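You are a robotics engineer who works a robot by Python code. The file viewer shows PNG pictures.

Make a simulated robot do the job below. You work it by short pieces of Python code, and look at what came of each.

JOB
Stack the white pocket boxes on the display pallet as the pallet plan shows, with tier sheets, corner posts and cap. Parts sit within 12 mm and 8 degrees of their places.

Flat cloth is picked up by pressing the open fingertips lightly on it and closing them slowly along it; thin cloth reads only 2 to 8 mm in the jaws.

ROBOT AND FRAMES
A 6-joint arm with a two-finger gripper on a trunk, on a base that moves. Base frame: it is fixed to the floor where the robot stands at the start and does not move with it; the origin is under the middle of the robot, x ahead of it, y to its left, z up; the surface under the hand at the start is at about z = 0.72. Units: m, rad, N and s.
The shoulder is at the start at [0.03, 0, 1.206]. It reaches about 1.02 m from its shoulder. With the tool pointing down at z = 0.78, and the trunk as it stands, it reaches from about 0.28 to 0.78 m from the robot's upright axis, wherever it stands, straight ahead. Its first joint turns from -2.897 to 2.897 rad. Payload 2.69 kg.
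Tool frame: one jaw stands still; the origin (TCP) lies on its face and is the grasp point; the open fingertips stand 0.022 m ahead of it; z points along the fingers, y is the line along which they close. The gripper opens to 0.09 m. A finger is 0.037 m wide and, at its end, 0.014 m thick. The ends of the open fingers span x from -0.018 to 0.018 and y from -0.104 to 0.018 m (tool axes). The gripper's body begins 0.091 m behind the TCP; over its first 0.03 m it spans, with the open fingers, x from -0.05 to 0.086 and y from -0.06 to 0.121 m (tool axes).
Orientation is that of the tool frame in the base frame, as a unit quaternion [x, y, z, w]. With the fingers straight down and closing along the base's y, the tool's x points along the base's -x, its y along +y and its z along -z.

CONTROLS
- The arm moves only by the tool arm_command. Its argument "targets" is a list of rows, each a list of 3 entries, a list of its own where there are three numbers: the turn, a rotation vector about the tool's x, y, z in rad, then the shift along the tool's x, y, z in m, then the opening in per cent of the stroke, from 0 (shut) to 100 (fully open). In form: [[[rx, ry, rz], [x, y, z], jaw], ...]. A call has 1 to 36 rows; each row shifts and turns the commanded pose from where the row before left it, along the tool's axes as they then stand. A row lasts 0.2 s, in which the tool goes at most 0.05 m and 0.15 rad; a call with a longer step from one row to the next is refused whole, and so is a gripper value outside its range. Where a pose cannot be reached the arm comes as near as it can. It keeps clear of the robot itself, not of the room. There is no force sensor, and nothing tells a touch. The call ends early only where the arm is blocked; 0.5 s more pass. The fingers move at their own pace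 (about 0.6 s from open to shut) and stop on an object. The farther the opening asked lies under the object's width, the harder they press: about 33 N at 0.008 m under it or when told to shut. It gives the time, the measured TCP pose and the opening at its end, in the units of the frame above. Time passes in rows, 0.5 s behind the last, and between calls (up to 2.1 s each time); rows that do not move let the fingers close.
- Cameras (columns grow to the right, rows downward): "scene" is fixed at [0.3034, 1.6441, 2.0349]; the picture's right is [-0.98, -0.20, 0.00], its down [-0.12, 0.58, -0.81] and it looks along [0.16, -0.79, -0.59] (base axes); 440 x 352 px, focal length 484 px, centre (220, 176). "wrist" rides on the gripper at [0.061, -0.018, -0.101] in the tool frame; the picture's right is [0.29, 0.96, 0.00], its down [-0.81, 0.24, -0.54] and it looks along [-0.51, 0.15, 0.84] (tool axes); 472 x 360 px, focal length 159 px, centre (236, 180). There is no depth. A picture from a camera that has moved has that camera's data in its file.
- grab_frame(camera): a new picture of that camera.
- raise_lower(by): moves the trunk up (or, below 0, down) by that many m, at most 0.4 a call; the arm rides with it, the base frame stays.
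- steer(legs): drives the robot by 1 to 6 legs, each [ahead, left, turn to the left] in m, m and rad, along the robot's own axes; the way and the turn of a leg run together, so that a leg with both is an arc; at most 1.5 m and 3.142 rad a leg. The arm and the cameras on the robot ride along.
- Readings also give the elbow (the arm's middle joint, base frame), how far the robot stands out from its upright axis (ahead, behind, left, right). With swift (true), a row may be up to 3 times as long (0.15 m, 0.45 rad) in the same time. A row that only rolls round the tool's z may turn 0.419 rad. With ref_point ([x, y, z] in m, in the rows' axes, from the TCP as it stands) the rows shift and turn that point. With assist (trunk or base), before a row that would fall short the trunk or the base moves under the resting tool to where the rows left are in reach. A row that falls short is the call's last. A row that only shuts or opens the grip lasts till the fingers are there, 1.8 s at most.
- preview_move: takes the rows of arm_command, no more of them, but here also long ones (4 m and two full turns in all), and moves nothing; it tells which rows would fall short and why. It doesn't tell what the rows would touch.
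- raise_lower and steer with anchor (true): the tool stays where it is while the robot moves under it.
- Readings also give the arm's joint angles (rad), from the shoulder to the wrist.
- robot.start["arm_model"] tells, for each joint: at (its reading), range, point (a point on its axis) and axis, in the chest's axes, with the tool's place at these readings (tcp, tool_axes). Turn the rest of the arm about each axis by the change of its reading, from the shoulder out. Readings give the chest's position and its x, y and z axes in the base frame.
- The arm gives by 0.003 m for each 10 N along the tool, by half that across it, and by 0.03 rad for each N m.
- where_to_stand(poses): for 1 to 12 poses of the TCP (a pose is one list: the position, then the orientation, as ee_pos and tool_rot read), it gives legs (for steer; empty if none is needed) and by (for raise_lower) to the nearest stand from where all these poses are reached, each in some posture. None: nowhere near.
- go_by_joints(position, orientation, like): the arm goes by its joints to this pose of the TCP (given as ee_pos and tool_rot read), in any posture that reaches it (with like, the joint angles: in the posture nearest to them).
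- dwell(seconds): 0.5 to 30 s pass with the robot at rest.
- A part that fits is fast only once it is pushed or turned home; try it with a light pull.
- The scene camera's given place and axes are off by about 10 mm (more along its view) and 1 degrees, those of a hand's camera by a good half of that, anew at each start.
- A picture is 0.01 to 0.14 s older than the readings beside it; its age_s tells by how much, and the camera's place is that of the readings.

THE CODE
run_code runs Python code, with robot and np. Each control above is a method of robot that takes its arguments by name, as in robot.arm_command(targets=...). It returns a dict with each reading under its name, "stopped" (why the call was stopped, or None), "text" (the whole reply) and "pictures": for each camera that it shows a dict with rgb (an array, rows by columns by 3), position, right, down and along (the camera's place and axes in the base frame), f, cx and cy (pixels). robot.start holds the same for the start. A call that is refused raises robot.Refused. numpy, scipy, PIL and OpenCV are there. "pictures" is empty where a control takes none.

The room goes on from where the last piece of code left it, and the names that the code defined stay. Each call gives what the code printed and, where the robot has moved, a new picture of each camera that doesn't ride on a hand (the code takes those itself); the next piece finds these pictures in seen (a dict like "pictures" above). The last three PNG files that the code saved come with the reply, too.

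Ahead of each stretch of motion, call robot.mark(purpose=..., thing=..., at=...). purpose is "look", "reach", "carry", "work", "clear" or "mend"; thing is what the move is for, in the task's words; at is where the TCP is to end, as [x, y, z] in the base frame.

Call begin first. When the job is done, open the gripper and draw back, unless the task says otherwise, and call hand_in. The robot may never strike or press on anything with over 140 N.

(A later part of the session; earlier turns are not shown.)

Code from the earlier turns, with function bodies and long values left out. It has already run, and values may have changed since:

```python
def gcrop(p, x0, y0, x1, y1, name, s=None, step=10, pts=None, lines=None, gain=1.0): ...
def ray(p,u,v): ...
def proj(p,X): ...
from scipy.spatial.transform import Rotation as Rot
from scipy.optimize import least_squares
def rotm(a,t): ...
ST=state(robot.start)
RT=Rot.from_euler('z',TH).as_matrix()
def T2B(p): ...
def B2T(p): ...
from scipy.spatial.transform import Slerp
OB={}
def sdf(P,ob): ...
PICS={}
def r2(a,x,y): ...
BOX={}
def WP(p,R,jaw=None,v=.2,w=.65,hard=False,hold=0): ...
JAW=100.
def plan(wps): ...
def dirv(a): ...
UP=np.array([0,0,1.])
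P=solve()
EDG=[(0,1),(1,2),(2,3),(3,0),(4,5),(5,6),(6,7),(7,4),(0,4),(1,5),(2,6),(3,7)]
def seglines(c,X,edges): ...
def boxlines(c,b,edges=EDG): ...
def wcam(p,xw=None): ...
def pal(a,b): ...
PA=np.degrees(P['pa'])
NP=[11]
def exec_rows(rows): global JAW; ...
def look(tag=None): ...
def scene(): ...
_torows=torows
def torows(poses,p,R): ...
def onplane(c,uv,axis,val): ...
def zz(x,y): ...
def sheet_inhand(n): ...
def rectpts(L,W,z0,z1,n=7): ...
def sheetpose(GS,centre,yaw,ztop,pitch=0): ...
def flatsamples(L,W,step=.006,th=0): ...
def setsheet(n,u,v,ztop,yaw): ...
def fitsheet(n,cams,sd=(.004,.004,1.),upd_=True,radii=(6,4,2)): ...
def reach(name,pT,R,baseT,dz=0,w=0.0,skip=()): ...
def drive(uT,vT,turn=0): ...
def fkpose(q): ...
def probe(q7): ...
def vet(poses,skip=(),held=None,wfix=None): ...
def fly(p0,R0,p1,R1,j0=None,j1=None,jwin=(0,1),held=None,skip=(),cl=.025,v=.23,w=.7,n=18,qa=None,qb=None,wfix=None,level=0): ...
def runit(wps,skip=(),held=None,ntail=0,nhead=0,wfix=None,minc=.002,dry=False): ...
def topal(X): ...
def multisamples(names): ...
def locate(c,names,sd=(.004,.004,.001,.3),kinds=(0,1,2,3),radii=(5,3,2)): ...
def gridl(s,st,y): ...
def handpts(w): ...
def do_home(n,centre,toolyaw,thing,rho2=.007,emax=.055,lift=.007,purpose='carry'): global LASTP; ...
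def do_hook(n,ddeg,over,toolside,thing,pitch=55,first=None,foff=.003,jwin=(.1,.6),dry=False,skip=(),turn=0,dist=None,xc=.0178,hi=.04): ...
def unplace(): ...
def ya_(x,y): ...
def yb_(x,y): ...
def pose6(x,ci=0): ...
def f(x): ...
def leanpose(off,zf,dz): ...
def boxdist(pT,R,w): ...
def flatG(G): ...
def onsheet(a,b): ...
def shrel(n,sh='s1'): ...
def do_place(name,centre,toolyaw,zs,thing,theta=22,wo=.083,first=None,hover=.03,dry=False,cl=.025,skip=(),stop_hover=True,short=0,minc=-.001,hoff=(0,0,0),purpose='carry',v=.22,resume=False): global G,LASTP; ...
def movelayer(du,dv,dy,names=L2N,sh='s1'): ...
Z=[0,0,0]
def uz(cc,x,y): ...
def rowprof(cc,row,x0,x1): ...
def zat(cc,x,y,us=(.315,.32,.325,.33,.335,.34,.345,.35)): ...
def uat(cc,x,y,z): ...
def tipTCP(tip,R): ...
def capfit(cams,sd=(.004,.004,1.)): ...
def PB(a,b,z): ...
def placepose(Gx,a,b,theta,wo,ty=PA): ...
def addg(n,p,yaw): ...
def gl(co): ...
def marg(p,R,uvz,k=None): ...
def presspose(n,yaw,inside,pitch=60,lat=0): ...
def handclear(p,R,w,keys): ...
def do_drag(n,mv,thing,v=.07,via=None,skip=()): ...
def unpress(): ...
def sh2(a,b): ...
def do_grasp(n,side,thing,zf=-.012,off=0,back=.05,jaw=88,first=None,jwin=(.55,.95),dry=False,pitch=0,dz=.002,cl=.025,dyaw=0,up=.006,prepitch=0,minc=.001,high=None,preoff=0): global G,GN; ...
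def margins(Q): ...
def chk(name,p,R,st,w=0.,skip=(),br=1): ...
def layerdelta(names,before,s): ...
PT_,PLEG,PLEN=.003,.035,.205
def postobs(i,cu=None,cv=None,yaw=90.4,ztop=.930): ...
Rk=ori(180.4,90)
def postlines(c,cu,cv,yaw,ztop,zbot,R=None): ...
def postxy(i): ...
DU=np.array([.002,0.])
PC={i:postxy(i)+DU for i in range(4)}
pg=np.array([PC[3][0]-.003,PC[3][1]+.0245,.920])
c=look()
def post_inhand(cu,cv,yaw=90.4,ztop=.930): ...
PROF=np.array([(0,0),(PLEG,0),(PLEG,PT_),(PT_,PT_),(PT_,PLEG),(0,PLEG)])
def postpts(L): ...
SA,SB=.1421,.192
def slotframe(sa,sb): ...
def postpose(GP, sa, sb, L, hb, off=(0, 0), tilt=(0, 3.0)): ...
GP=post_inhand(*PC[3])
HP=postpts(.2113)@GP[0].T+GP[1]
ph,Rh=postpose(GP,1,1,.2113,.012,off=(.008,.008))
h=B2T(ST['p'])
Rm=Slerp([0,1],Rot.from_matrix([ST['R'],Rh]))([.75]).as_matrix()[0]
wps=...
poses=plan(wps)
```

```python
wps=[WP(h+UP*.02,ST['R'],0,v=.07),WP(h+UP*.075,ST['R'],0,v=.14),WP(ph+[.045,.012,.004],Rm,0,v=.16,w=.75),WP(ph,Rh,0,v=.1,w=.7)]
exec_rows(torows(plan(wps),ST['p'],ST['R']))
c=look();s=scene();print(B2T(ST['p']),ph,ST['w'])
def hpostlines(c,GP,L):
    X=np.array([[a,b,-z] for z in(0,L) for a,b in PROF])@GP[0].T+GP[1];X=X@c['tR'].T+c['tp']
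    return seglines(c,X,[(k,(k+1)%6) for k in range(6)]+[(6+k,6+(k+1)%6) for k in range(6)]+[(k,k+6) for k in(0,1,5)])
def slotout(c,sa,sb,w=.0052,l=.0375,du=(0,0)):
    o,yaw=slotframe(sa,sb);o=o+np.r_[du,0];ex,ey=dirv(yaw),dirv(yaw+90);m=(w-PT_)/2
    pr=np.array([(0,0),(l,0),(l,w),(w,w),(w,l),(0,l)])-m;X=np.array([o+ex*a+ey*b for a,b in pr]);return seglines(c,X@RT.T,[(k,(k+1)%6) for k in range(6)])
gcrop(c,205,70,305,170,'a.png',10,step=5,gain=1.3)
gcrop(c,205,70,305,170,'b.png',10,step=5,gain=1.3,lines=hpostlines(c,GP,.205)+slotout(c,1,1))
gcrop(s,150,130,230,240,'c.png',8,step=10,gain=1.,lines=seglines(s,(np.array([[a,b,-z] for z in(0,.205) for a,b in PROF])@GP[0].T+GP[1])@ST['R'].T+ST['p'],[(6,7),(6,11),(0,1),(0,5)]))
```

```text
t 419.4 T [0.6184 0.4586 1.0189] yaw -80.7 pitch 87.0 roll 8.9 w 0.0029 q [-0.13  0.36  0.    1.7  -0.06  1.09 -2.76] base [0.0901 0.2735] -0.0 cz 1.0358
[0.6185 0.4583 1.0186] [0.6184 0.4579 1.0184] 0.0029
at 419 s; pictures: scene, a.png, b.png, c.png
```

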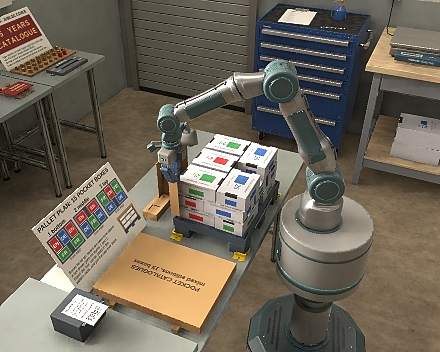

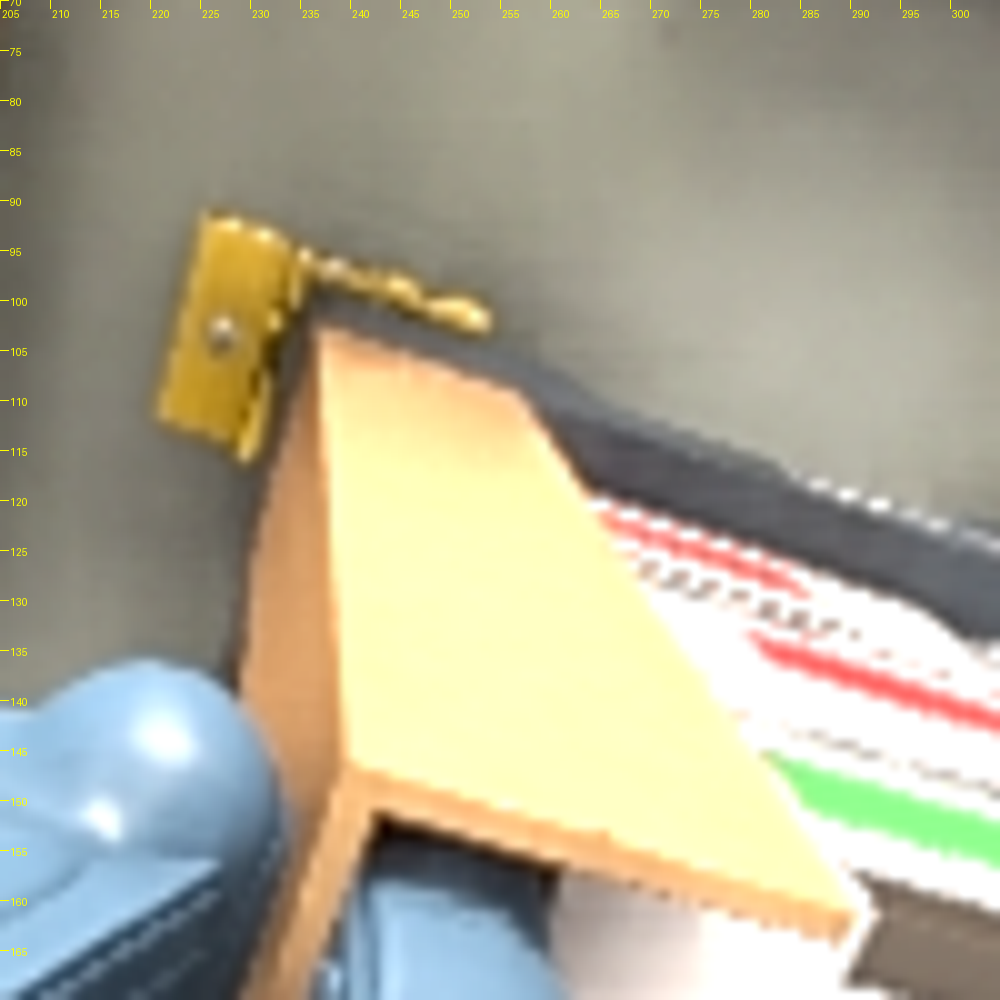

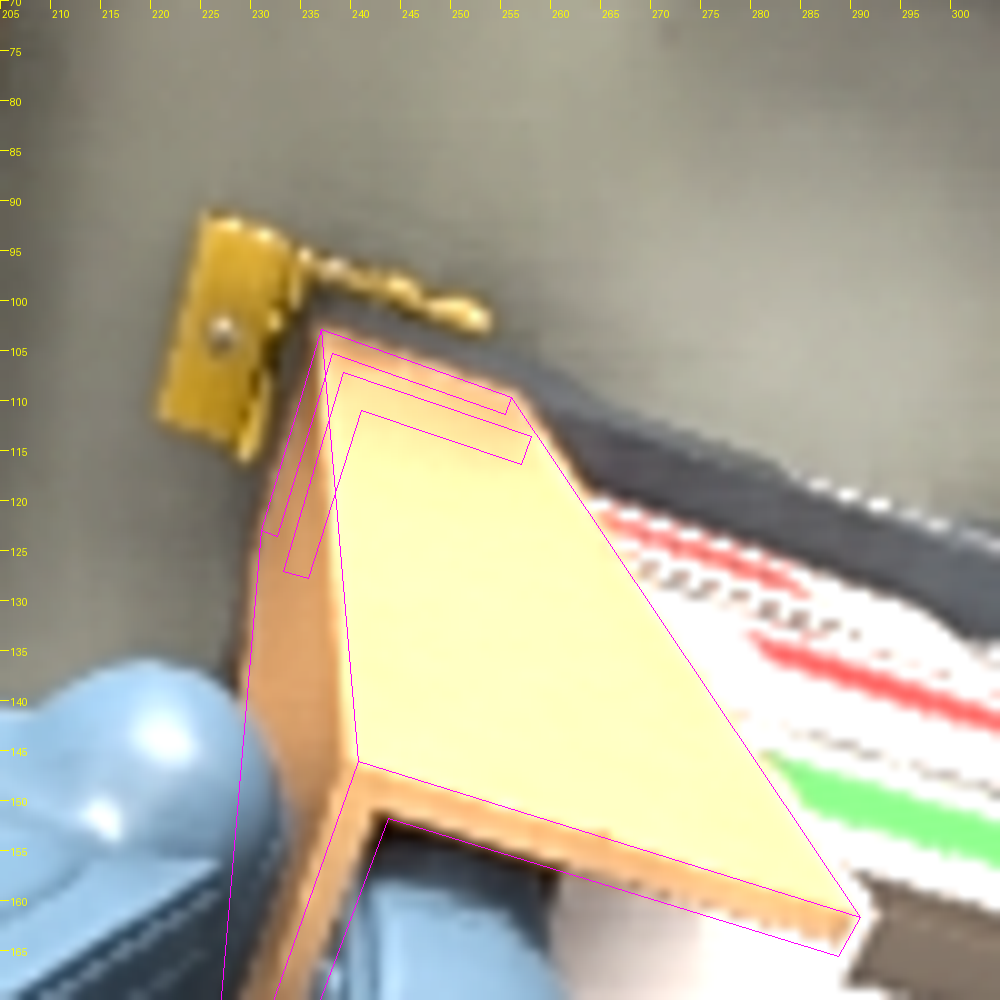

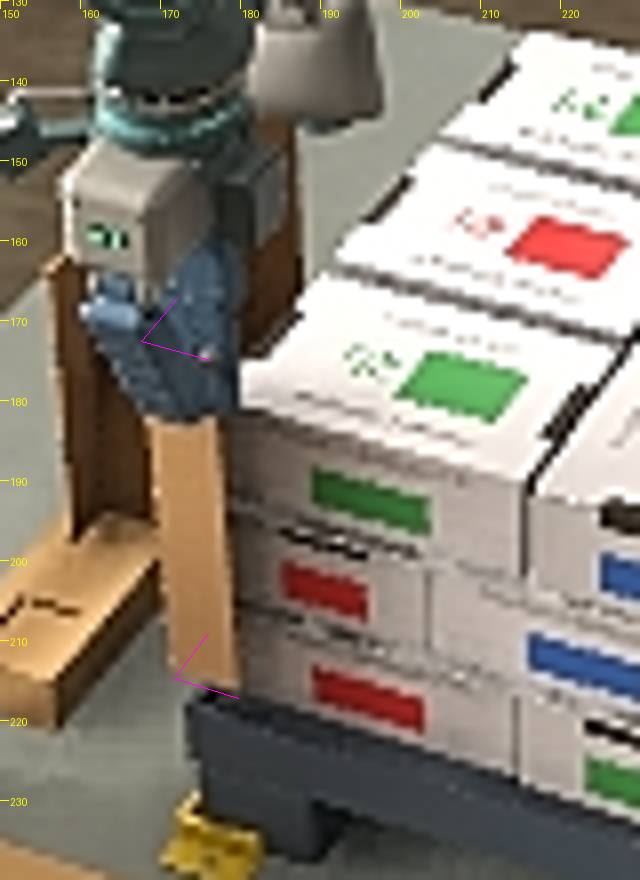

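```python
def decklines(c,du=(0,0),ha=.150,hb=.200):
    X=np.array([np.r_[pal(a*ha,b*hb)+du,P['zp']] for a,b in((1,1),(1,-1),(-1,-1),(-1,1))]);return seglines(c,X@RT.T,[(0,1),(1,2),(2,3),(3,0)])
def gam(c,g=.55,k=1.): q=dict(c);q['rgb']=np.clip((c['rgb'].astype(float)/255)**g*255*k,0,255).astype(np.uint8);return q
def stretch(c,lo,hi): q=dict(c);q['rgb']=np.clip((c['rgb'].astype(float)-lo)/(hi-lo)*255,0,255).astype(np.uint8);return q
gcrop(stretch(c,20,130),215,85,345,160,'a.png',9,step=5)
gcrop(stretch(c,20,130),215,85,345,160,'b.png',9,step=5,lines=decklines(c)+boxlines(c,BOX['L1bl'],EDG[:4])+boxlines(c,BOX['L1bm'],EDG[:4]))
# earlier close view of the same slot
for k in range(NP[0]-12,NP[0]): print(k,np.round(B2T(PICS['w%d'%k]['tp']),3))
```

```text
124 [0.37  0.146 1.022]
125 [0.388 0.148 1.034]
126 [0.388 0.148 1.034]
127 [0.664 0.475 1.05 ]
128 [0.653 0.46  0.917]
129 [0.64  0.448 0.918]
130 [0.637 0.447 0.918]
131 [0.662 0.404 0.93 ]
132 [0.646 0.405 0.931]
133 [0.781 0.38  1.07 ]
134 [0.789 0.381 0.92 ]
135 [0.618 0.458 1.019]
at 419 s; pictures: a.png, b.png
```

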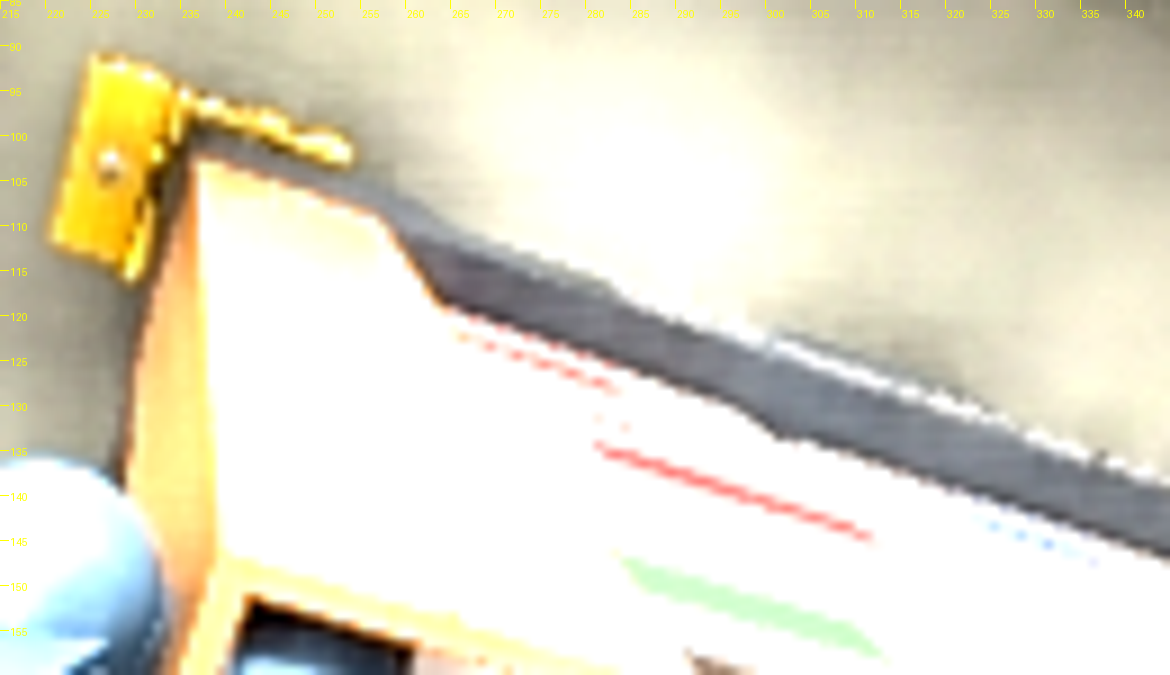

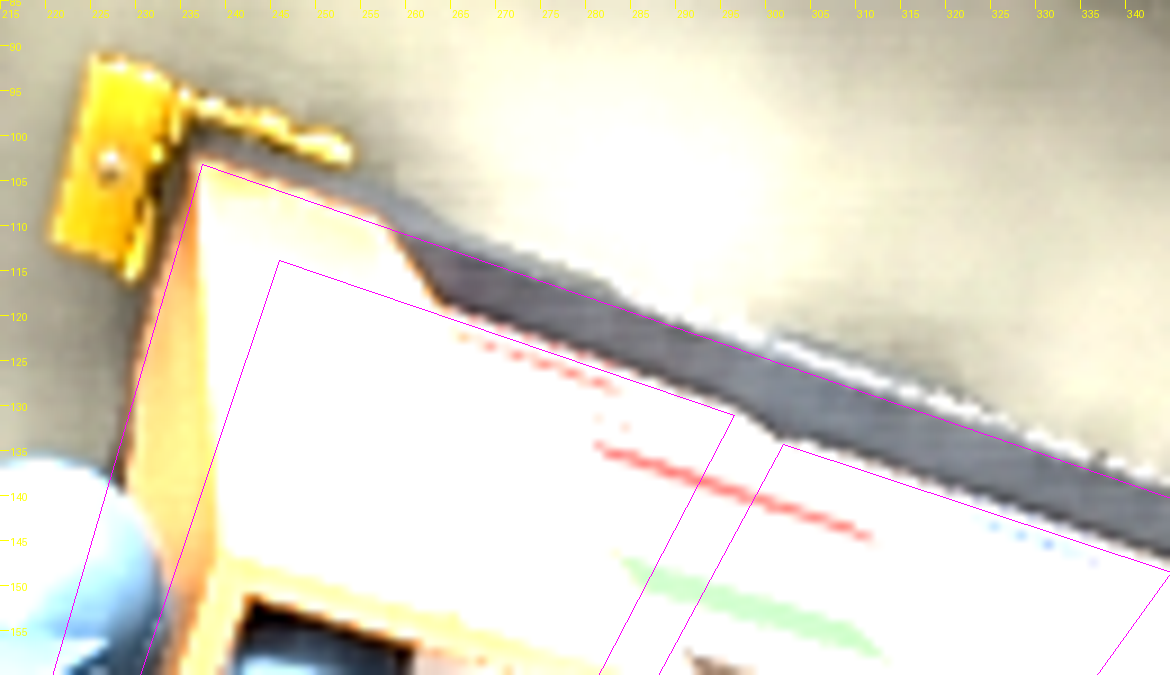

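```python
c129=wcam(PICS['w129']);c127=wcam(PICS['w127']);c134=wcam(PICS['w134'])
gcrop(stretch(c129,0,150),130,88,210,158,'a.png',14,step=5,lines=decklines(c129)+slotout(c129,1,1))
gcrop(stretch(c127,0,150),120,85,180,140,'b.png',16,step=5,lines=decklines(c127)+slotout(c127,1,1))
gcrop(stretch(c134,0,150),275,135,335,205,'c.png',14,step=5,lines=decklines(c134)+slotout(c134,1,1))
```

```text
at 419 s; pictures: a.png, b.png, c.png
```

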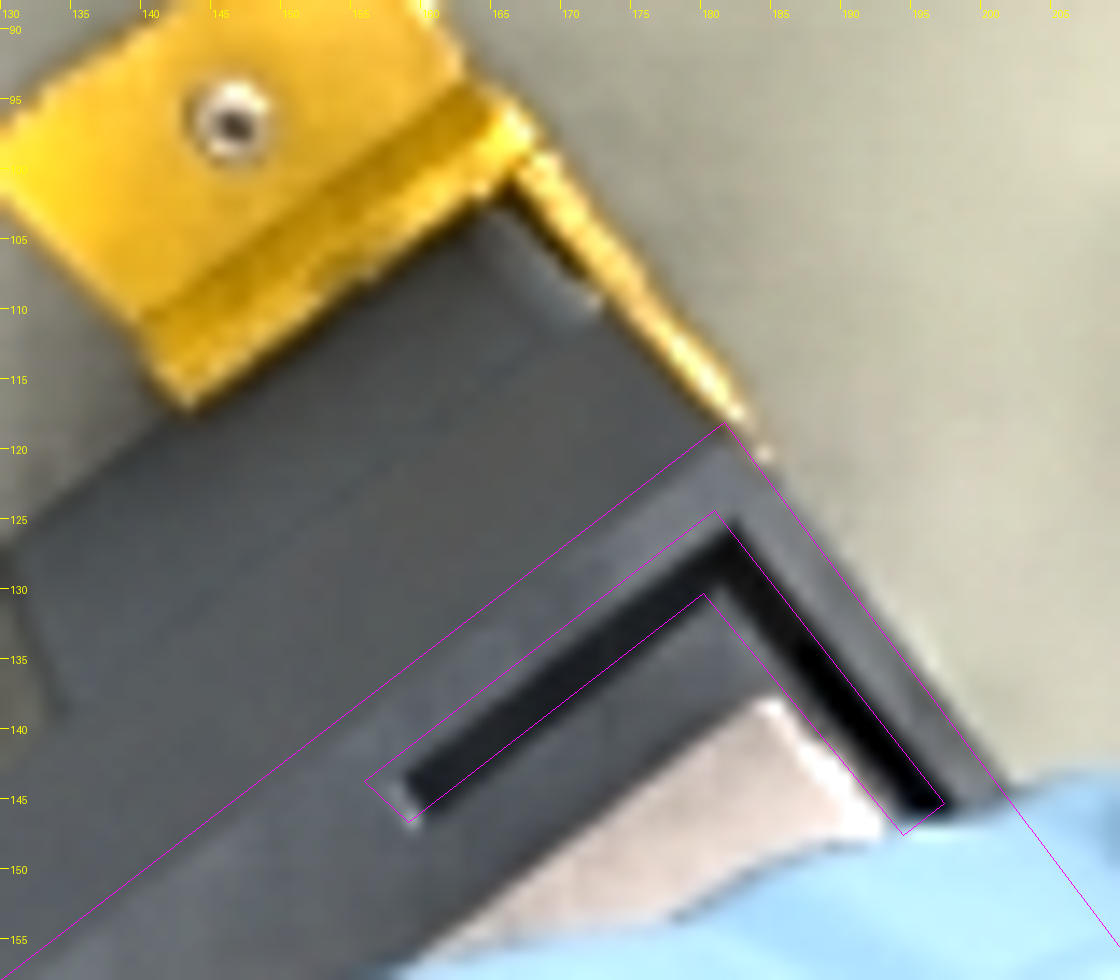

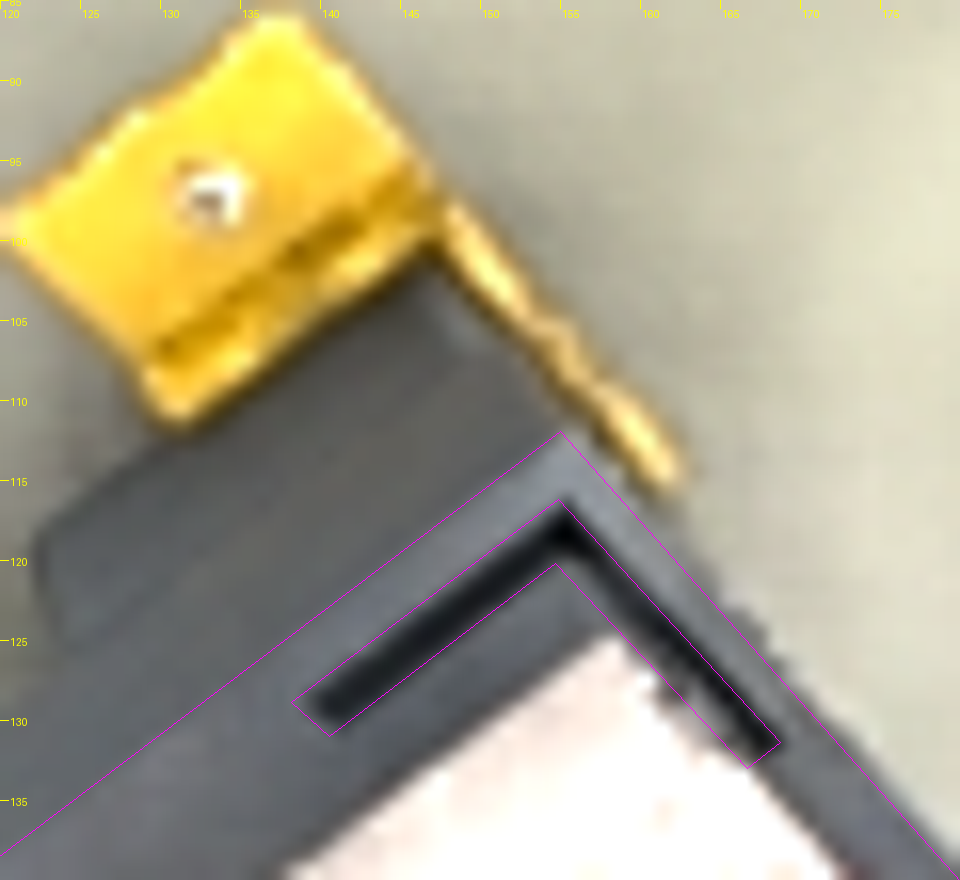

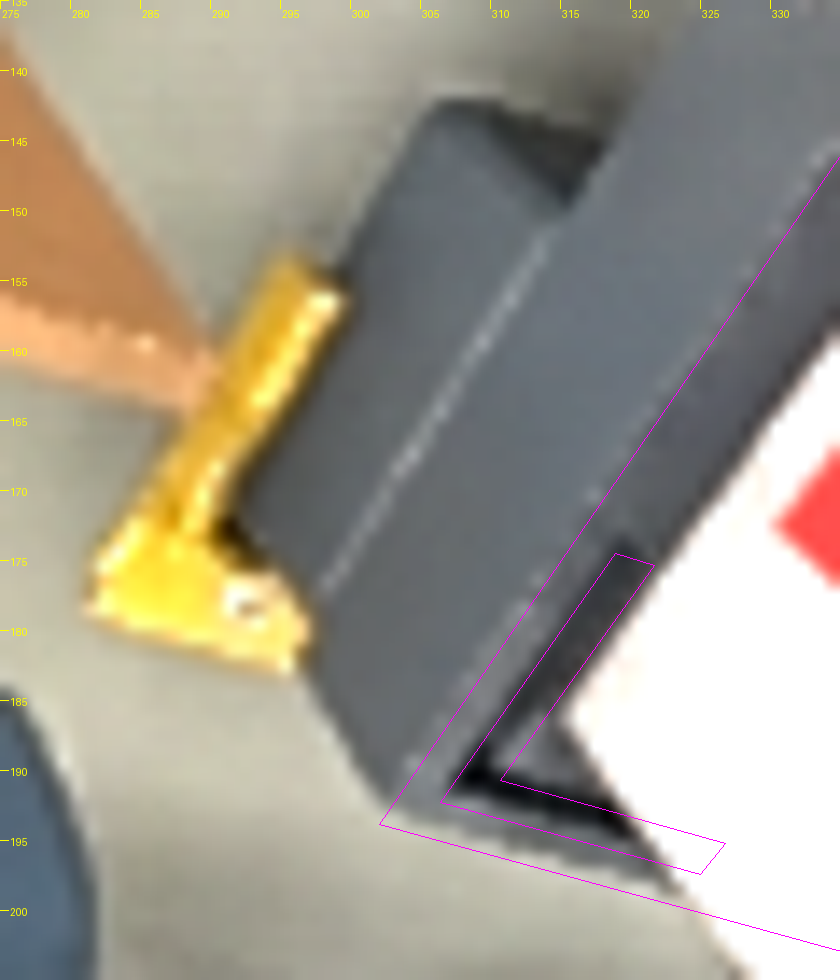

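```python
def hit(cc,x,y,z):
    o,r=ray(cc,x,y);o=B2T(o);r=B2T(r);return o+r*(z-o[2])/r[2]
def tp_(X): return np.round(r2(-P['pa'],*(X[:2]-[P['pu'],P['pv']])),4)
V=[(c129,(146.7,97.0),(181.8,127.4)),(c127,(133.0,97.4),(155.3,118.0)),(c134,(292.6,178.2),(308.5,190.6))]
for zs_ in(.724,.727,.730):
    print(zs_,[(tp_(hit(cc,*a,zs_)),tp_(hit(cc,*b,P['zp']))) for cc,a,b in V],'now',tp_(hit(c,227.4,103.4,zs_)))
gcrop(gam(c,1.,.8),215,88,270,135,'a.png',20,step=5)
```

```text
0.724 [(array([0.1336, 0.2136]), array([0.1433, 0.1912])), (array([0.1332, 0.2148]), array([0.1431, 0.1918])), (array([0.1328, 0.2143]), array([0.1433, 0.1904]))] now [0.1341 0.2137]
0.727 [(array([0.1336, 0.2145]), array([0.1433, 0.1912])), (array([0.1334, 0.2156]), array([0.1431, 0.1918])), (array([0.1346, 0.2129]), array([0.1433, 0.1904]))] now [0.1345 0.2139]
0.73 [(array([0.1337, 0.2153]), array([0.1433, 0.1912])), (array([0.1337, 0.2164]), array([0.1431, 0.1918])), (array([0.1364, 0.2115]), array([0.1433, 0.1904]))] now [0.1349 0.214 ]
at 419 s; pictures: a.png
```

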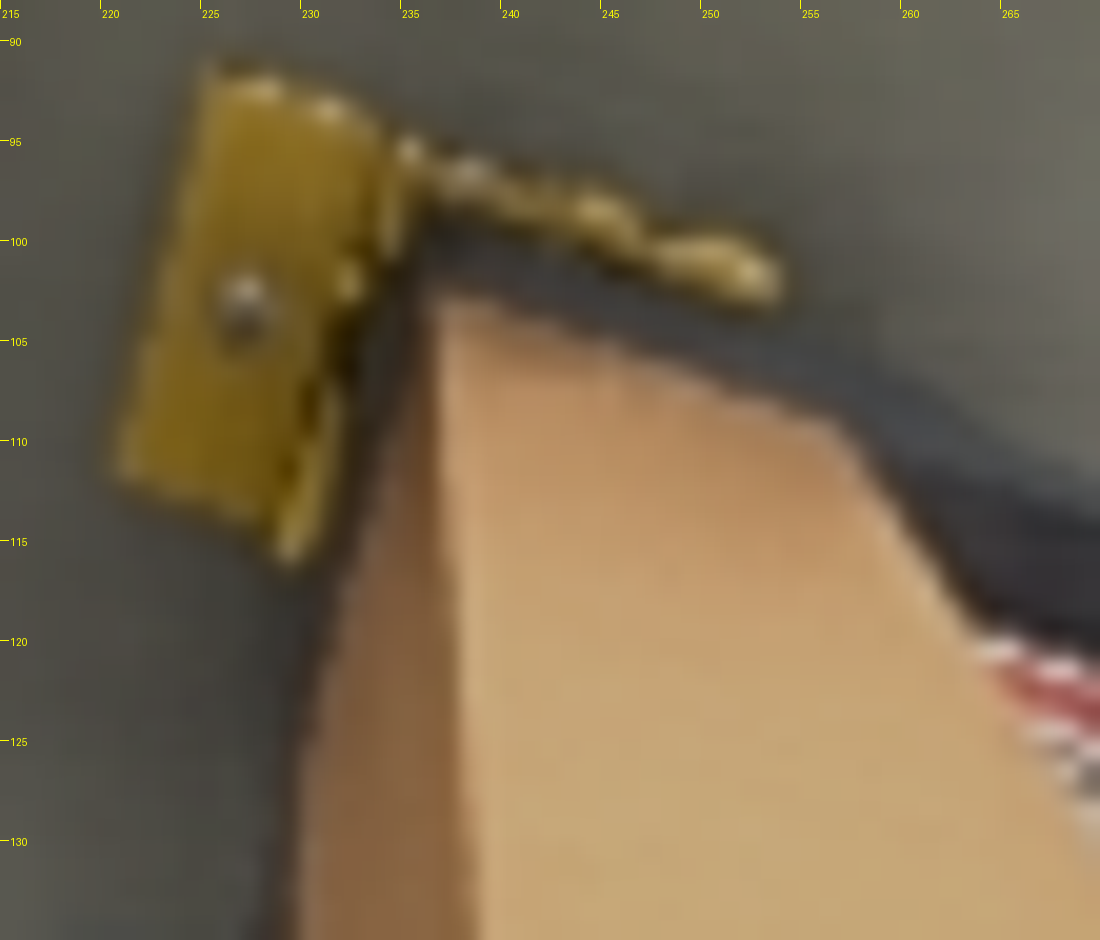

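```python
PLEN=.200
def fitpost(c,GP,obs,L=PLEN):
    def mk(x):
        dR=Rot.from_rotvec(x[3:]).as_matrix();return dR@GP[0],dR@GP[1]+x[:3]
    def f(x):
        R,t=mk(x);X=np.array([o[0] for o in obs],float)@R.T+t
        return np.r_[((proj(c,X@c['tR'].T+c['tp'])-np.array([o[1] for o in obs]))/.35).ravel(),x[:3]/[.002,.001,.0015],x[3:]/[.01,.02,.01]]
    o=least_squares(f,np.zeros(6),x_scale=.001);print('post in hand: change mm',np.round(o.x[:3]*1000,1),'deg',np.round(np.degrees(o.x[3:]),2),'res',np.round(o.fun[:-6]*.35,1));return mk(o.x)
GP=fitpost(c,GP,[((0,0,-PLEN),(236.6,102.7)),((0,PLEG,-PLEN),(256.6,109.0)),((PLEG,0,-PLEN),(230.3,122.5)),((0,0,0),(239.7,146.0)),((PT_,PT_,0),(242.5,151.3)),((0,PLEG,0),(290.3,161.2))])
def foot(GP,p=None,R=None):
    p=ST['p'] if p is None else p;R=ST['R'] if R is None else R
    X=(np.array([[PT_/2,PT_/2,-PLEN],[PLEG,PT_/2,-PLEN],[PT_/2,PLEG,-PLEN]])@GP[0].T+GP[1])@R.T+p;X=X@RT
    return np.array([np.r_[tp_(x),x[2]-P['zp']] for x in X])
print(np.round(foot(GP),4))
SLOT={(1,1):np.array([.1436,.1909])}
def slotframe(sa,sb):
    yaw=PA+{(1,-1):90,(1,1):180,(-1,1):270,(-1,-1):0}[(sa,sb)];c0=SLOT.get((sa,sb),np.array([sa*.1421,sb*.1915]))
    return np.r_[pal(c0[0]+sa*PT_/2,c0[1]+sb*PT_/2),P['zp']],yaw
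TILT=(0,2.6)
p1,R1=postpose(GP,1,1,PLEN,.002,tilt=TILT);p2,_=postpose(GP,1,1,PLEN,.009,off=(.001,.001),tilt=TILT)
poses=plan([WP(p2,R1,0,v=.05),WP(p1,R1,0,v=.025)]);vet(poses,held=postpts(PLEN)@GP[0].T+GP[1],wfix=.0035)
exec_rows(torows(poses,ST['p'],ST['R']))
c=look();print(np.round(foot(GP),4))
gcrop(stretch(c,10,150),215,88,275,135,'a.png',18,step=5)
gcrop(stretch(c,10,150),215,88,275,135,'b.png',18,step=5,lines=slotout(c,1,1,.0045,.0365)+hpostlines(c,GP,PLEN)[6:12]+decklines(c))
```

```text
post in hand: change mm [ 0.2 -0.8 -0.2] deg [ 0.13  0.34 -0.2 ] res [ 0.1 -0.5 -0.4  0.1  0.4  0.3 -0.  -0.2  0.2  0.2 -0.1  0.1]
[[0.1522 0.2026 0.0239]
 [0.1187 0.2026 0.0235]
 [0.1521 0.1691 0.0255]]
rows 5 dq 0.02 margin 0.23 near [(0.002, 'L3bl', 'fix', 3), (0.002, 'pallet', 'HELD', 4), (0.004, 's1', 'HELD', 3), (0.005, 'L1bl', 'HELD', 3)] 
t 421.2 T [0.6109 0.4469 0.9966] yaw -91.4 pitch 87.0 roll -2.3 w 0.0029 q [-0.11  0.37  0.    1.76 -0.06  1.03 -2.78] base [0.0901 0.2735] -0.0 cz 1.0358
[[0.1426 0.1898 0.0013]
 [0.1091 0.1897 0.0013]
 [0.1427 0.1564 0.0029]]
at 421 s; pictures: scene, a.png, b.png
```

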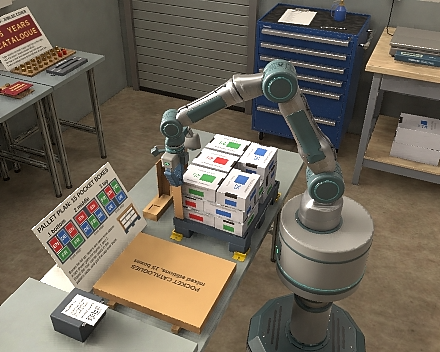

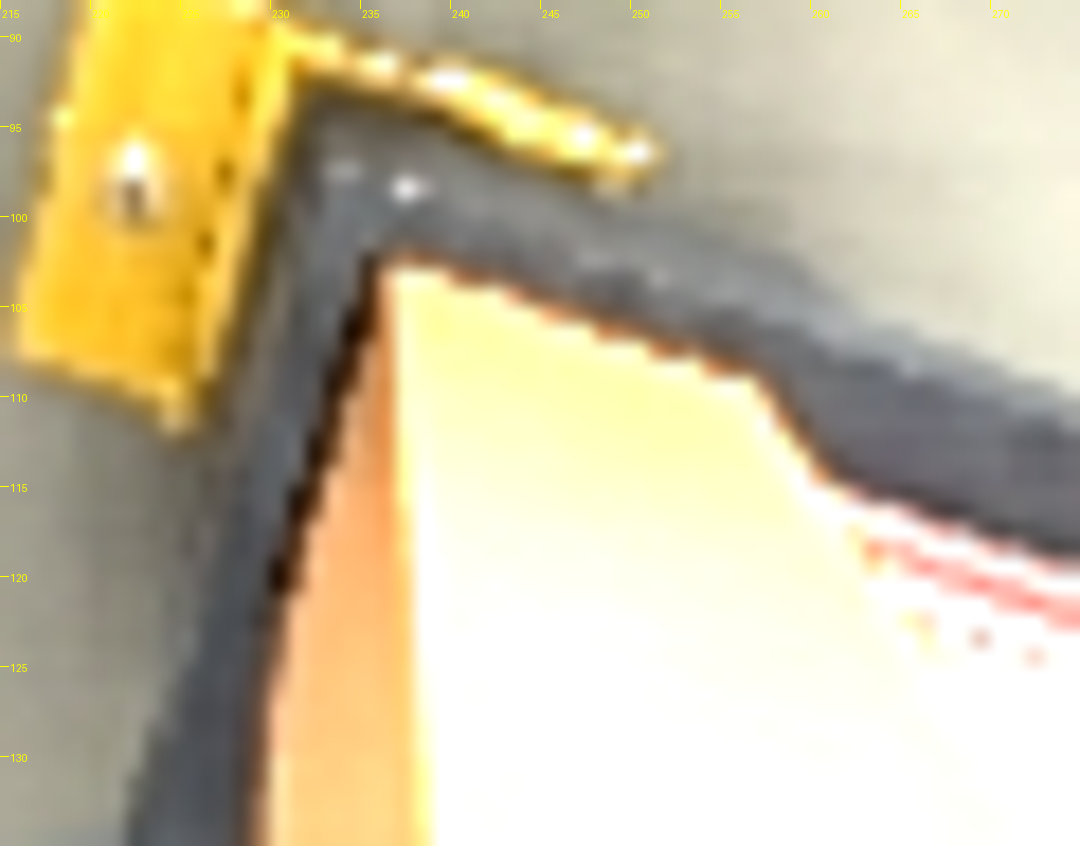

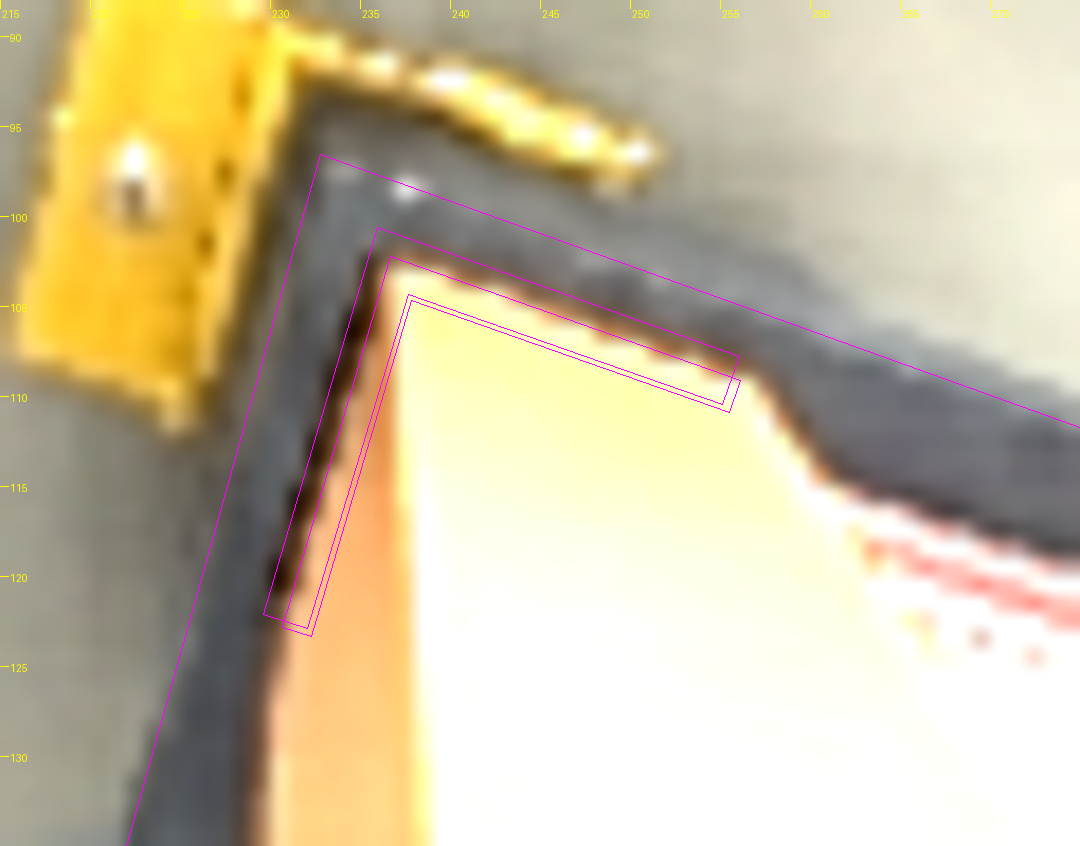

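```python
def relmove(*ms,v=.02,jaw=None):
    h=B2T(ST['p']);wps=[];m_=np.zeros(3)
    for m in ms: m_=m_+np.array(m,float);wps.append(WP(h+m_,ST['R'],JAW if jaw is None else jaw,v=v,hard=True))
    exec_rows(_torows(plan(wps),ST['p'],ST['R']));c=look();print('moved mm',np.round((B2T(ST['p'])-h)*1000,1),'asked',np.round(m_*1000,1));return c
def footview(c,sa,sb,box=(215,88,275,135)):
    print(np.round(foot(GP),4),ST['w']);gcrop(stretch(c,10,150),*box,'a.png',16,step=5,lines=hpostlines(c,GP,PLEN)[6:12]);gcrop(c,200,70,310,200,'b.png',7,step=10,lines=hpostlines(c,GP,PLEN)[:6])
c=relmove(dirv(PA+90)*.0013,-UP*.005);footview(c,1,1)
```

```text
t 422.1 T [0.6115 0.4462 0.9908] yaw -91.4 pitch 87.0 roll -2.3 w 0.0029 q [-0.11  0.38  0.    1.76 -0.06  1.02 -2.77] base [0.0901 0.2735] -0.0 cz 1.0358
moved mm [ 0.6  0.6 -5.4] asked [-0.   1.3 -5. ]
[[ 0.1433  0.1904 -0.0041]
 [ 0.1098  0.1903 -0.0041]
 [ 0.1434  0.1569 -0.0025]] 0.0029
at 422 s; pictures: scene, a.png, b.png
```

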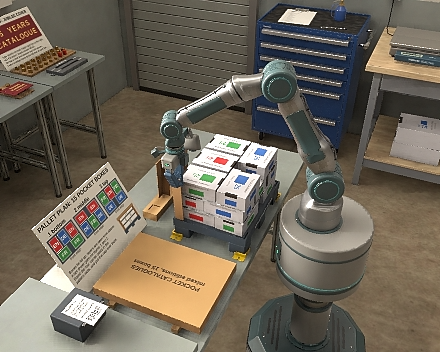

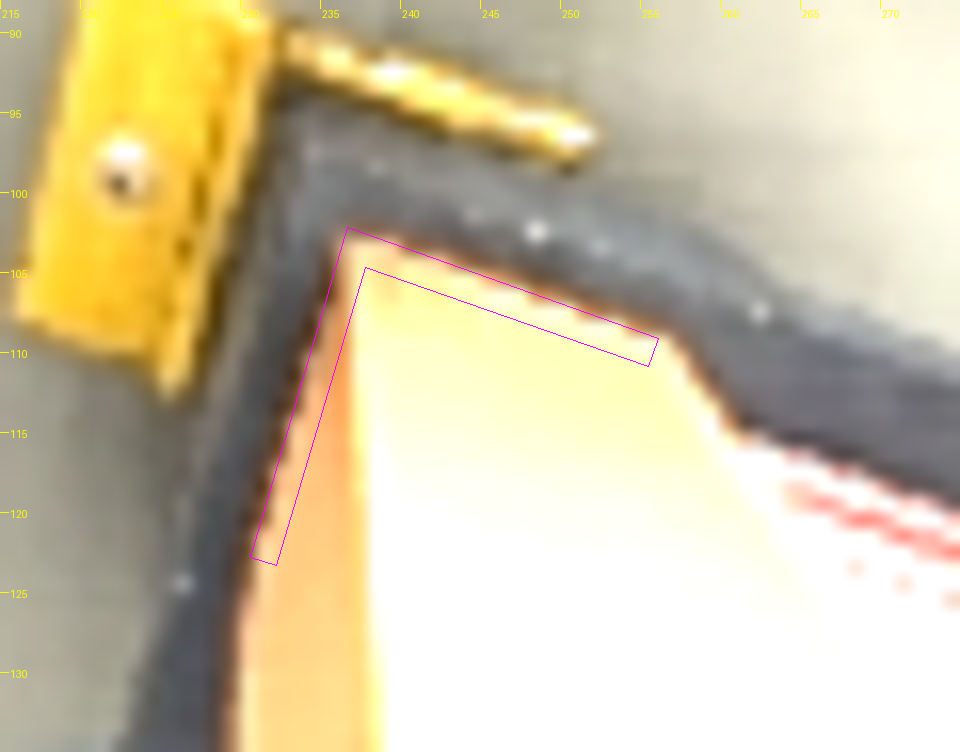

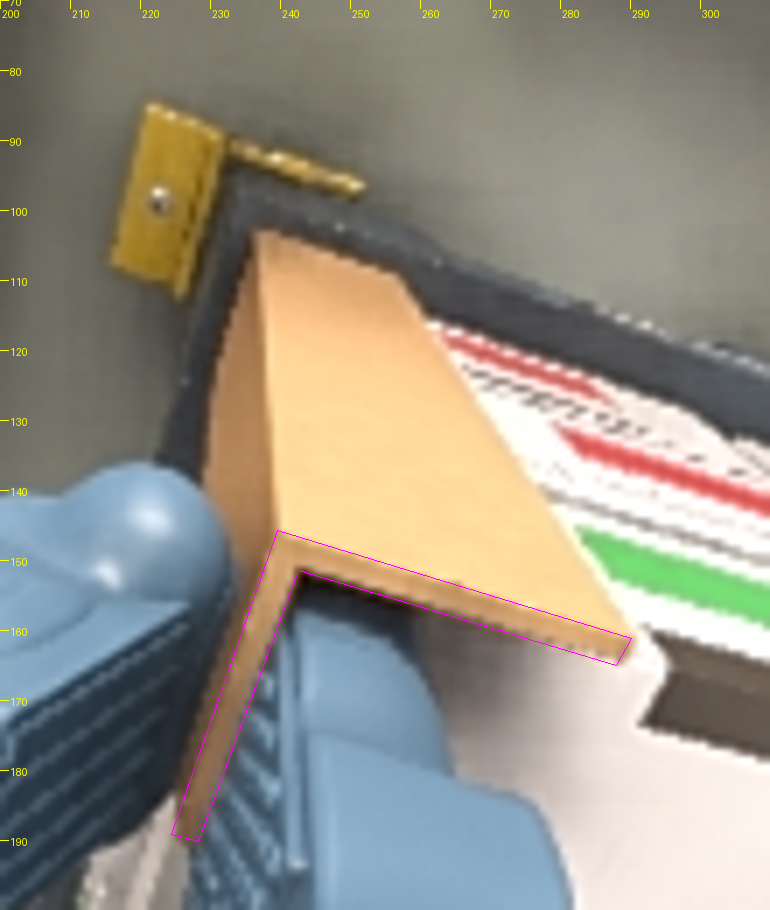

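```python
c=relmove(-UP*.012-dirv(PA+90)*.0003,v=.03);footview(c,1,1)
```

```text
t 423.4 T [0.6115 0.4474 0.9801] yaw -91.4 pitch 87.0 roll -2.3 w 0.0029 q [-0.12  0.39  0.    1.78 -0.06  1.   -2.77] base [0.0901 0.2735] -0.0 cz 1.0358
moved mm [ -0.1   0.6 -10.4] asked [  0.   -0.3 -12. ]
[[ 0.1433  0.191  -0.0145]
 [ 0.1098  0.1908 -0.0145]
 [ 0.1435  0.1575 -0.0129]] 0.0029
at 423 s; pictures: scene, a.png, b.png
```

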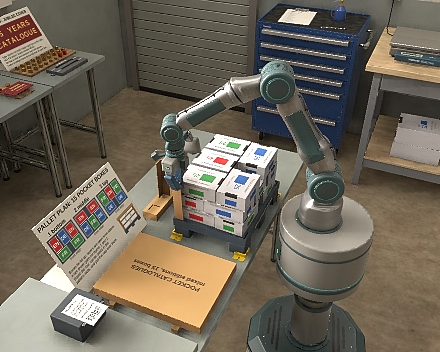

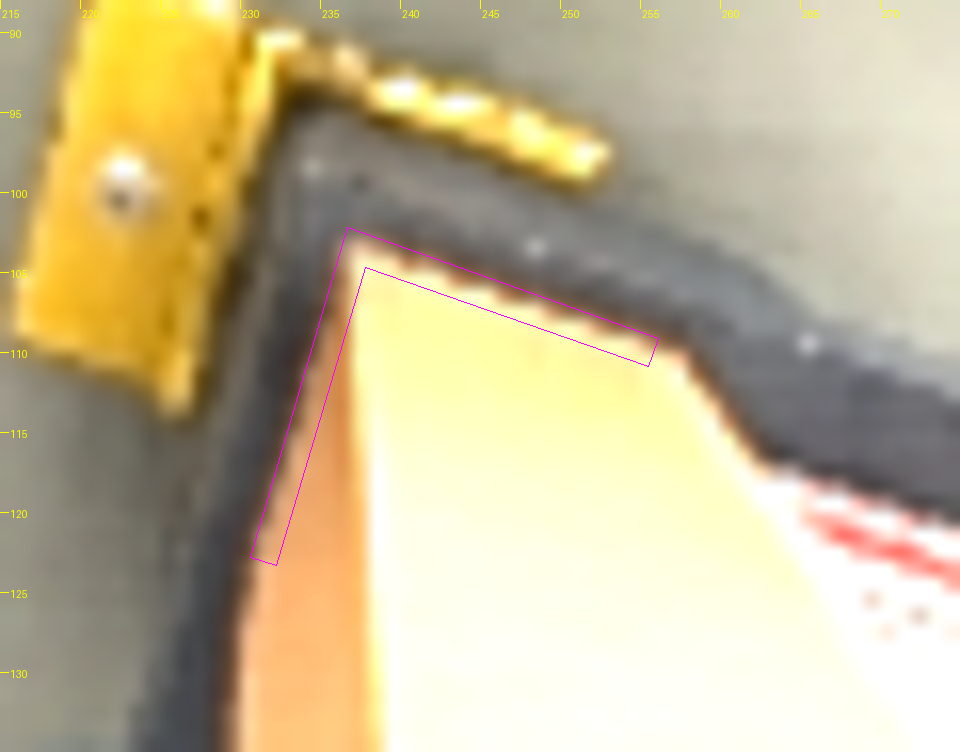

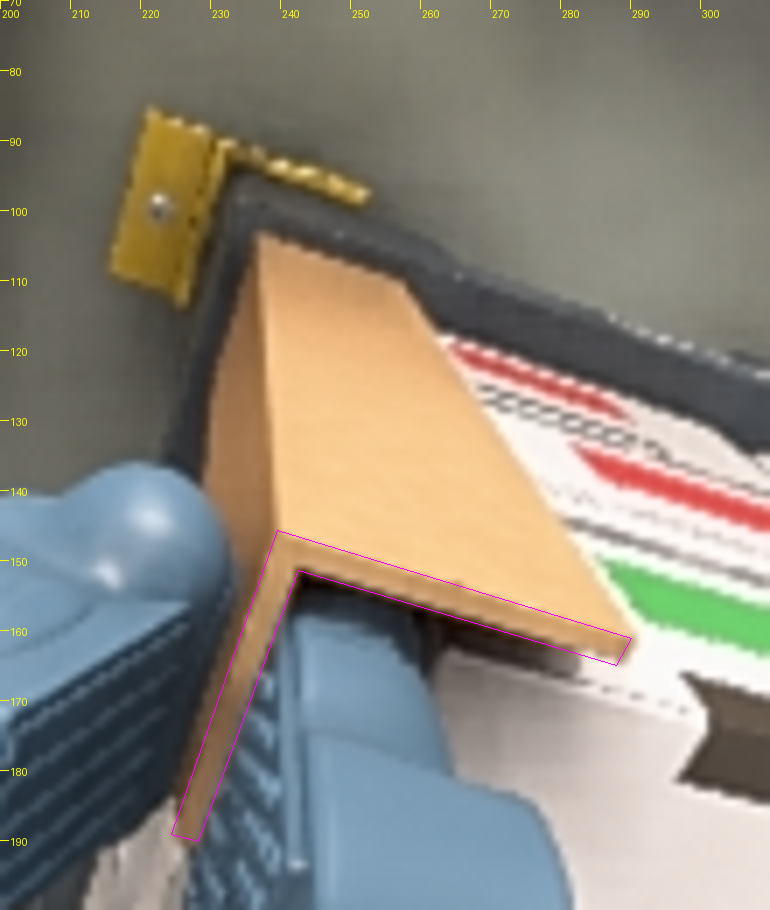

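```python
import inspect
print(ST.keys())
print(OB.keys())
print(SLOT, PC, GP, PLEN)
print(foot(GP))
```

```text
dict_keys(['p', 'R', 'w', 'q', 'base', 'cp', 'cR', 't', 'trunk', 'p_raw', 'R_raw'])
dict_keys(['table', 'table2', 'pallet', 'cap', 'L1fr', 'L1fl', 'L1br', 'L1bm', 'L1bl', 'battens', 'sign0', 'sign1', 'sign2', 'sign3', 's1', 'L2bl', 'L2br', 'L2fl', 'L2fr', 'L2fm', 's2', 'L3bl', 'L3br', 'L3bm', 'L3fl', 'L3fr', 'p0V', 'p0U', 'p1V', 'p1U', 'p2V', 'p2U', 'holder'])
{(1, 1): array([0.1436, 0.1909])} {0: array([0.7921, 0.1018]), 1: array([0.7915, 0.1866]), 2: array([0.7909, 0.2714]), 3: array([0.7903, 0.3562])} (array([[-1.    , -0.0029, -0.0012],
       [-0.0029,  1.    ,  0.0044],
       [ 0.0012,  0.0044, -1.    ]]), array([ 0.0245, -0.0023, -0.0106])) 0.2
[[ 0.1433  0.191  -0.0145]
 [ 0.1098  0.1908 -0.0145]
 [ 0.1435  0.1575 -0.0129]]
at 423 s; pictures: none, as the robot has not moved
```

```python
c=look();footview(c,1,1)
s=scene();gcrop(s,120,60,340,240,'s.png')
```

```text
[[ 0.1433  0.191  -0.0145]
 [ 0.1098  0.1908 -0.0145]
 [ 0.1435  0.1575 -0.0129]] 0.0029
at 423 s; pictures: a.png, b.png, s.png
```

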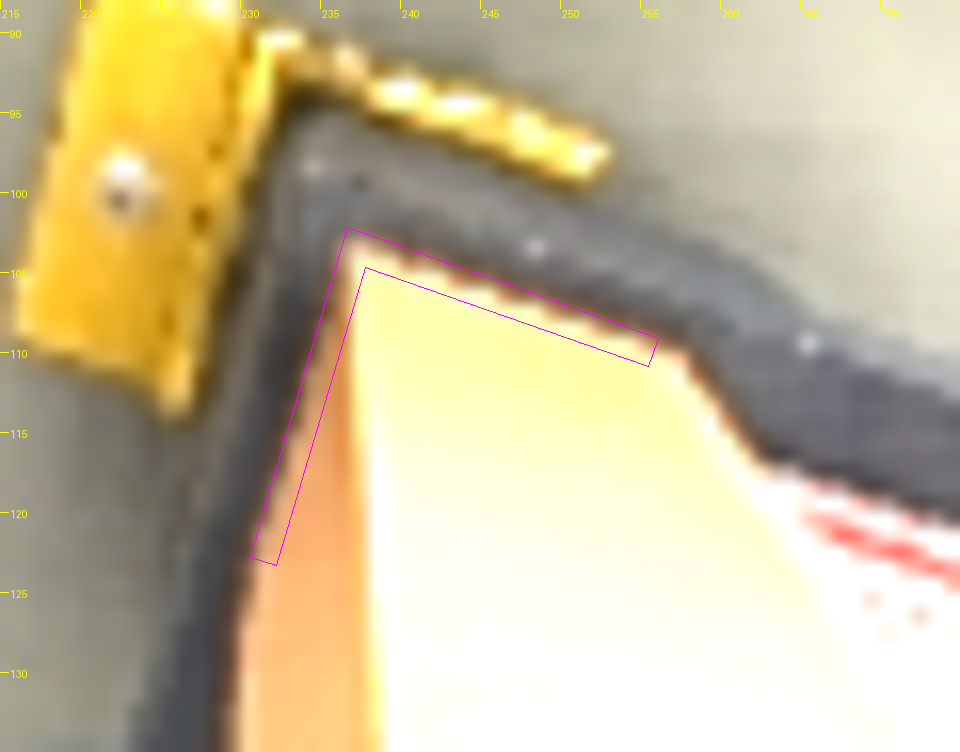

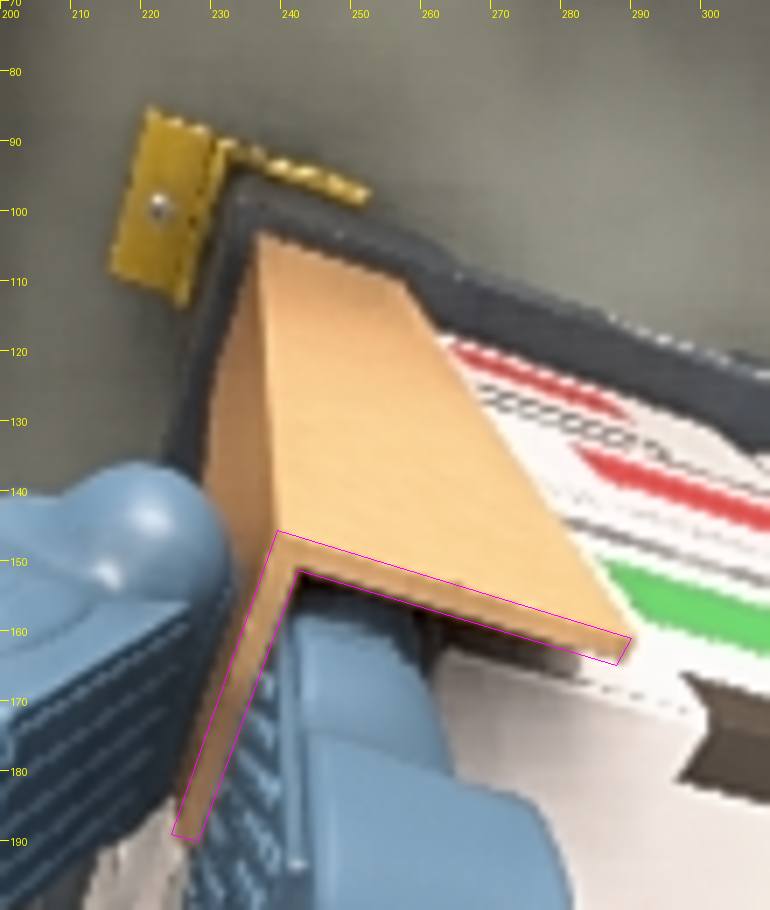

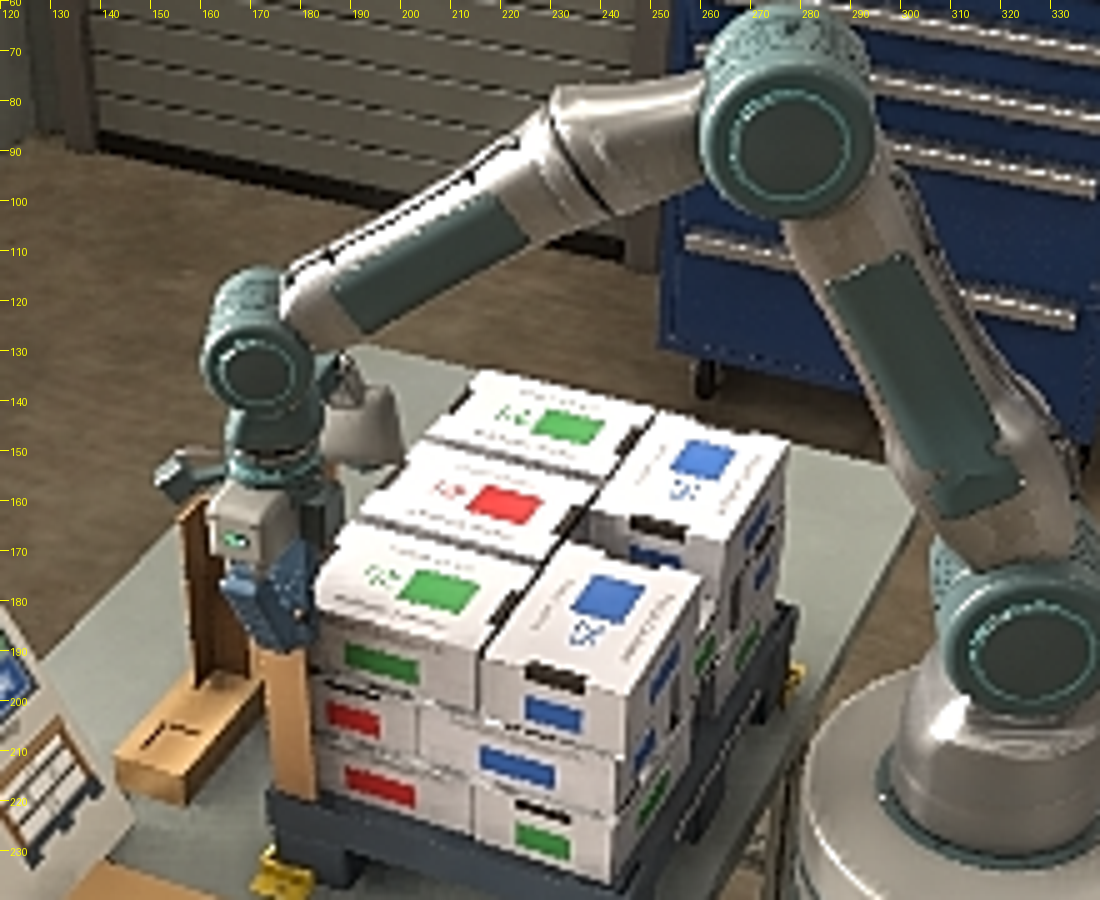

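```python
ax=B2T(ST['R']@GP[0][:,2]);print(ax)
robot.mark(purpose='carry',thing='corner post',at=(ST['p']-RT@ax*.008).tolist())
c=relmove(-ax*.009,v=.025);footview(c,1,1)
```

```text
[-0.      0.0497  0.9988]
t 424.3 T [0.6125 0.4466 0.9706] yaw -91.4 pitch 87.0 roll -2.3 w 0.0029 q [-0.11  0.4   0.    1.78 -0.06  0.98 -2.77] base [0.0901 0.2735] -0.0 cz 1.0358
moved mm [ 0.7 -0.7 -9.2] asked [ 0.  -0.4 -9. ]
[[ 0.144   0.1903 -0.0238]
 [ 0.1105  0.1901 -0.0237]
 [ 0.1441  0.1568 -0.0221]] 0.0029
at 424 s; pictures: scene, a.png, b.png
```

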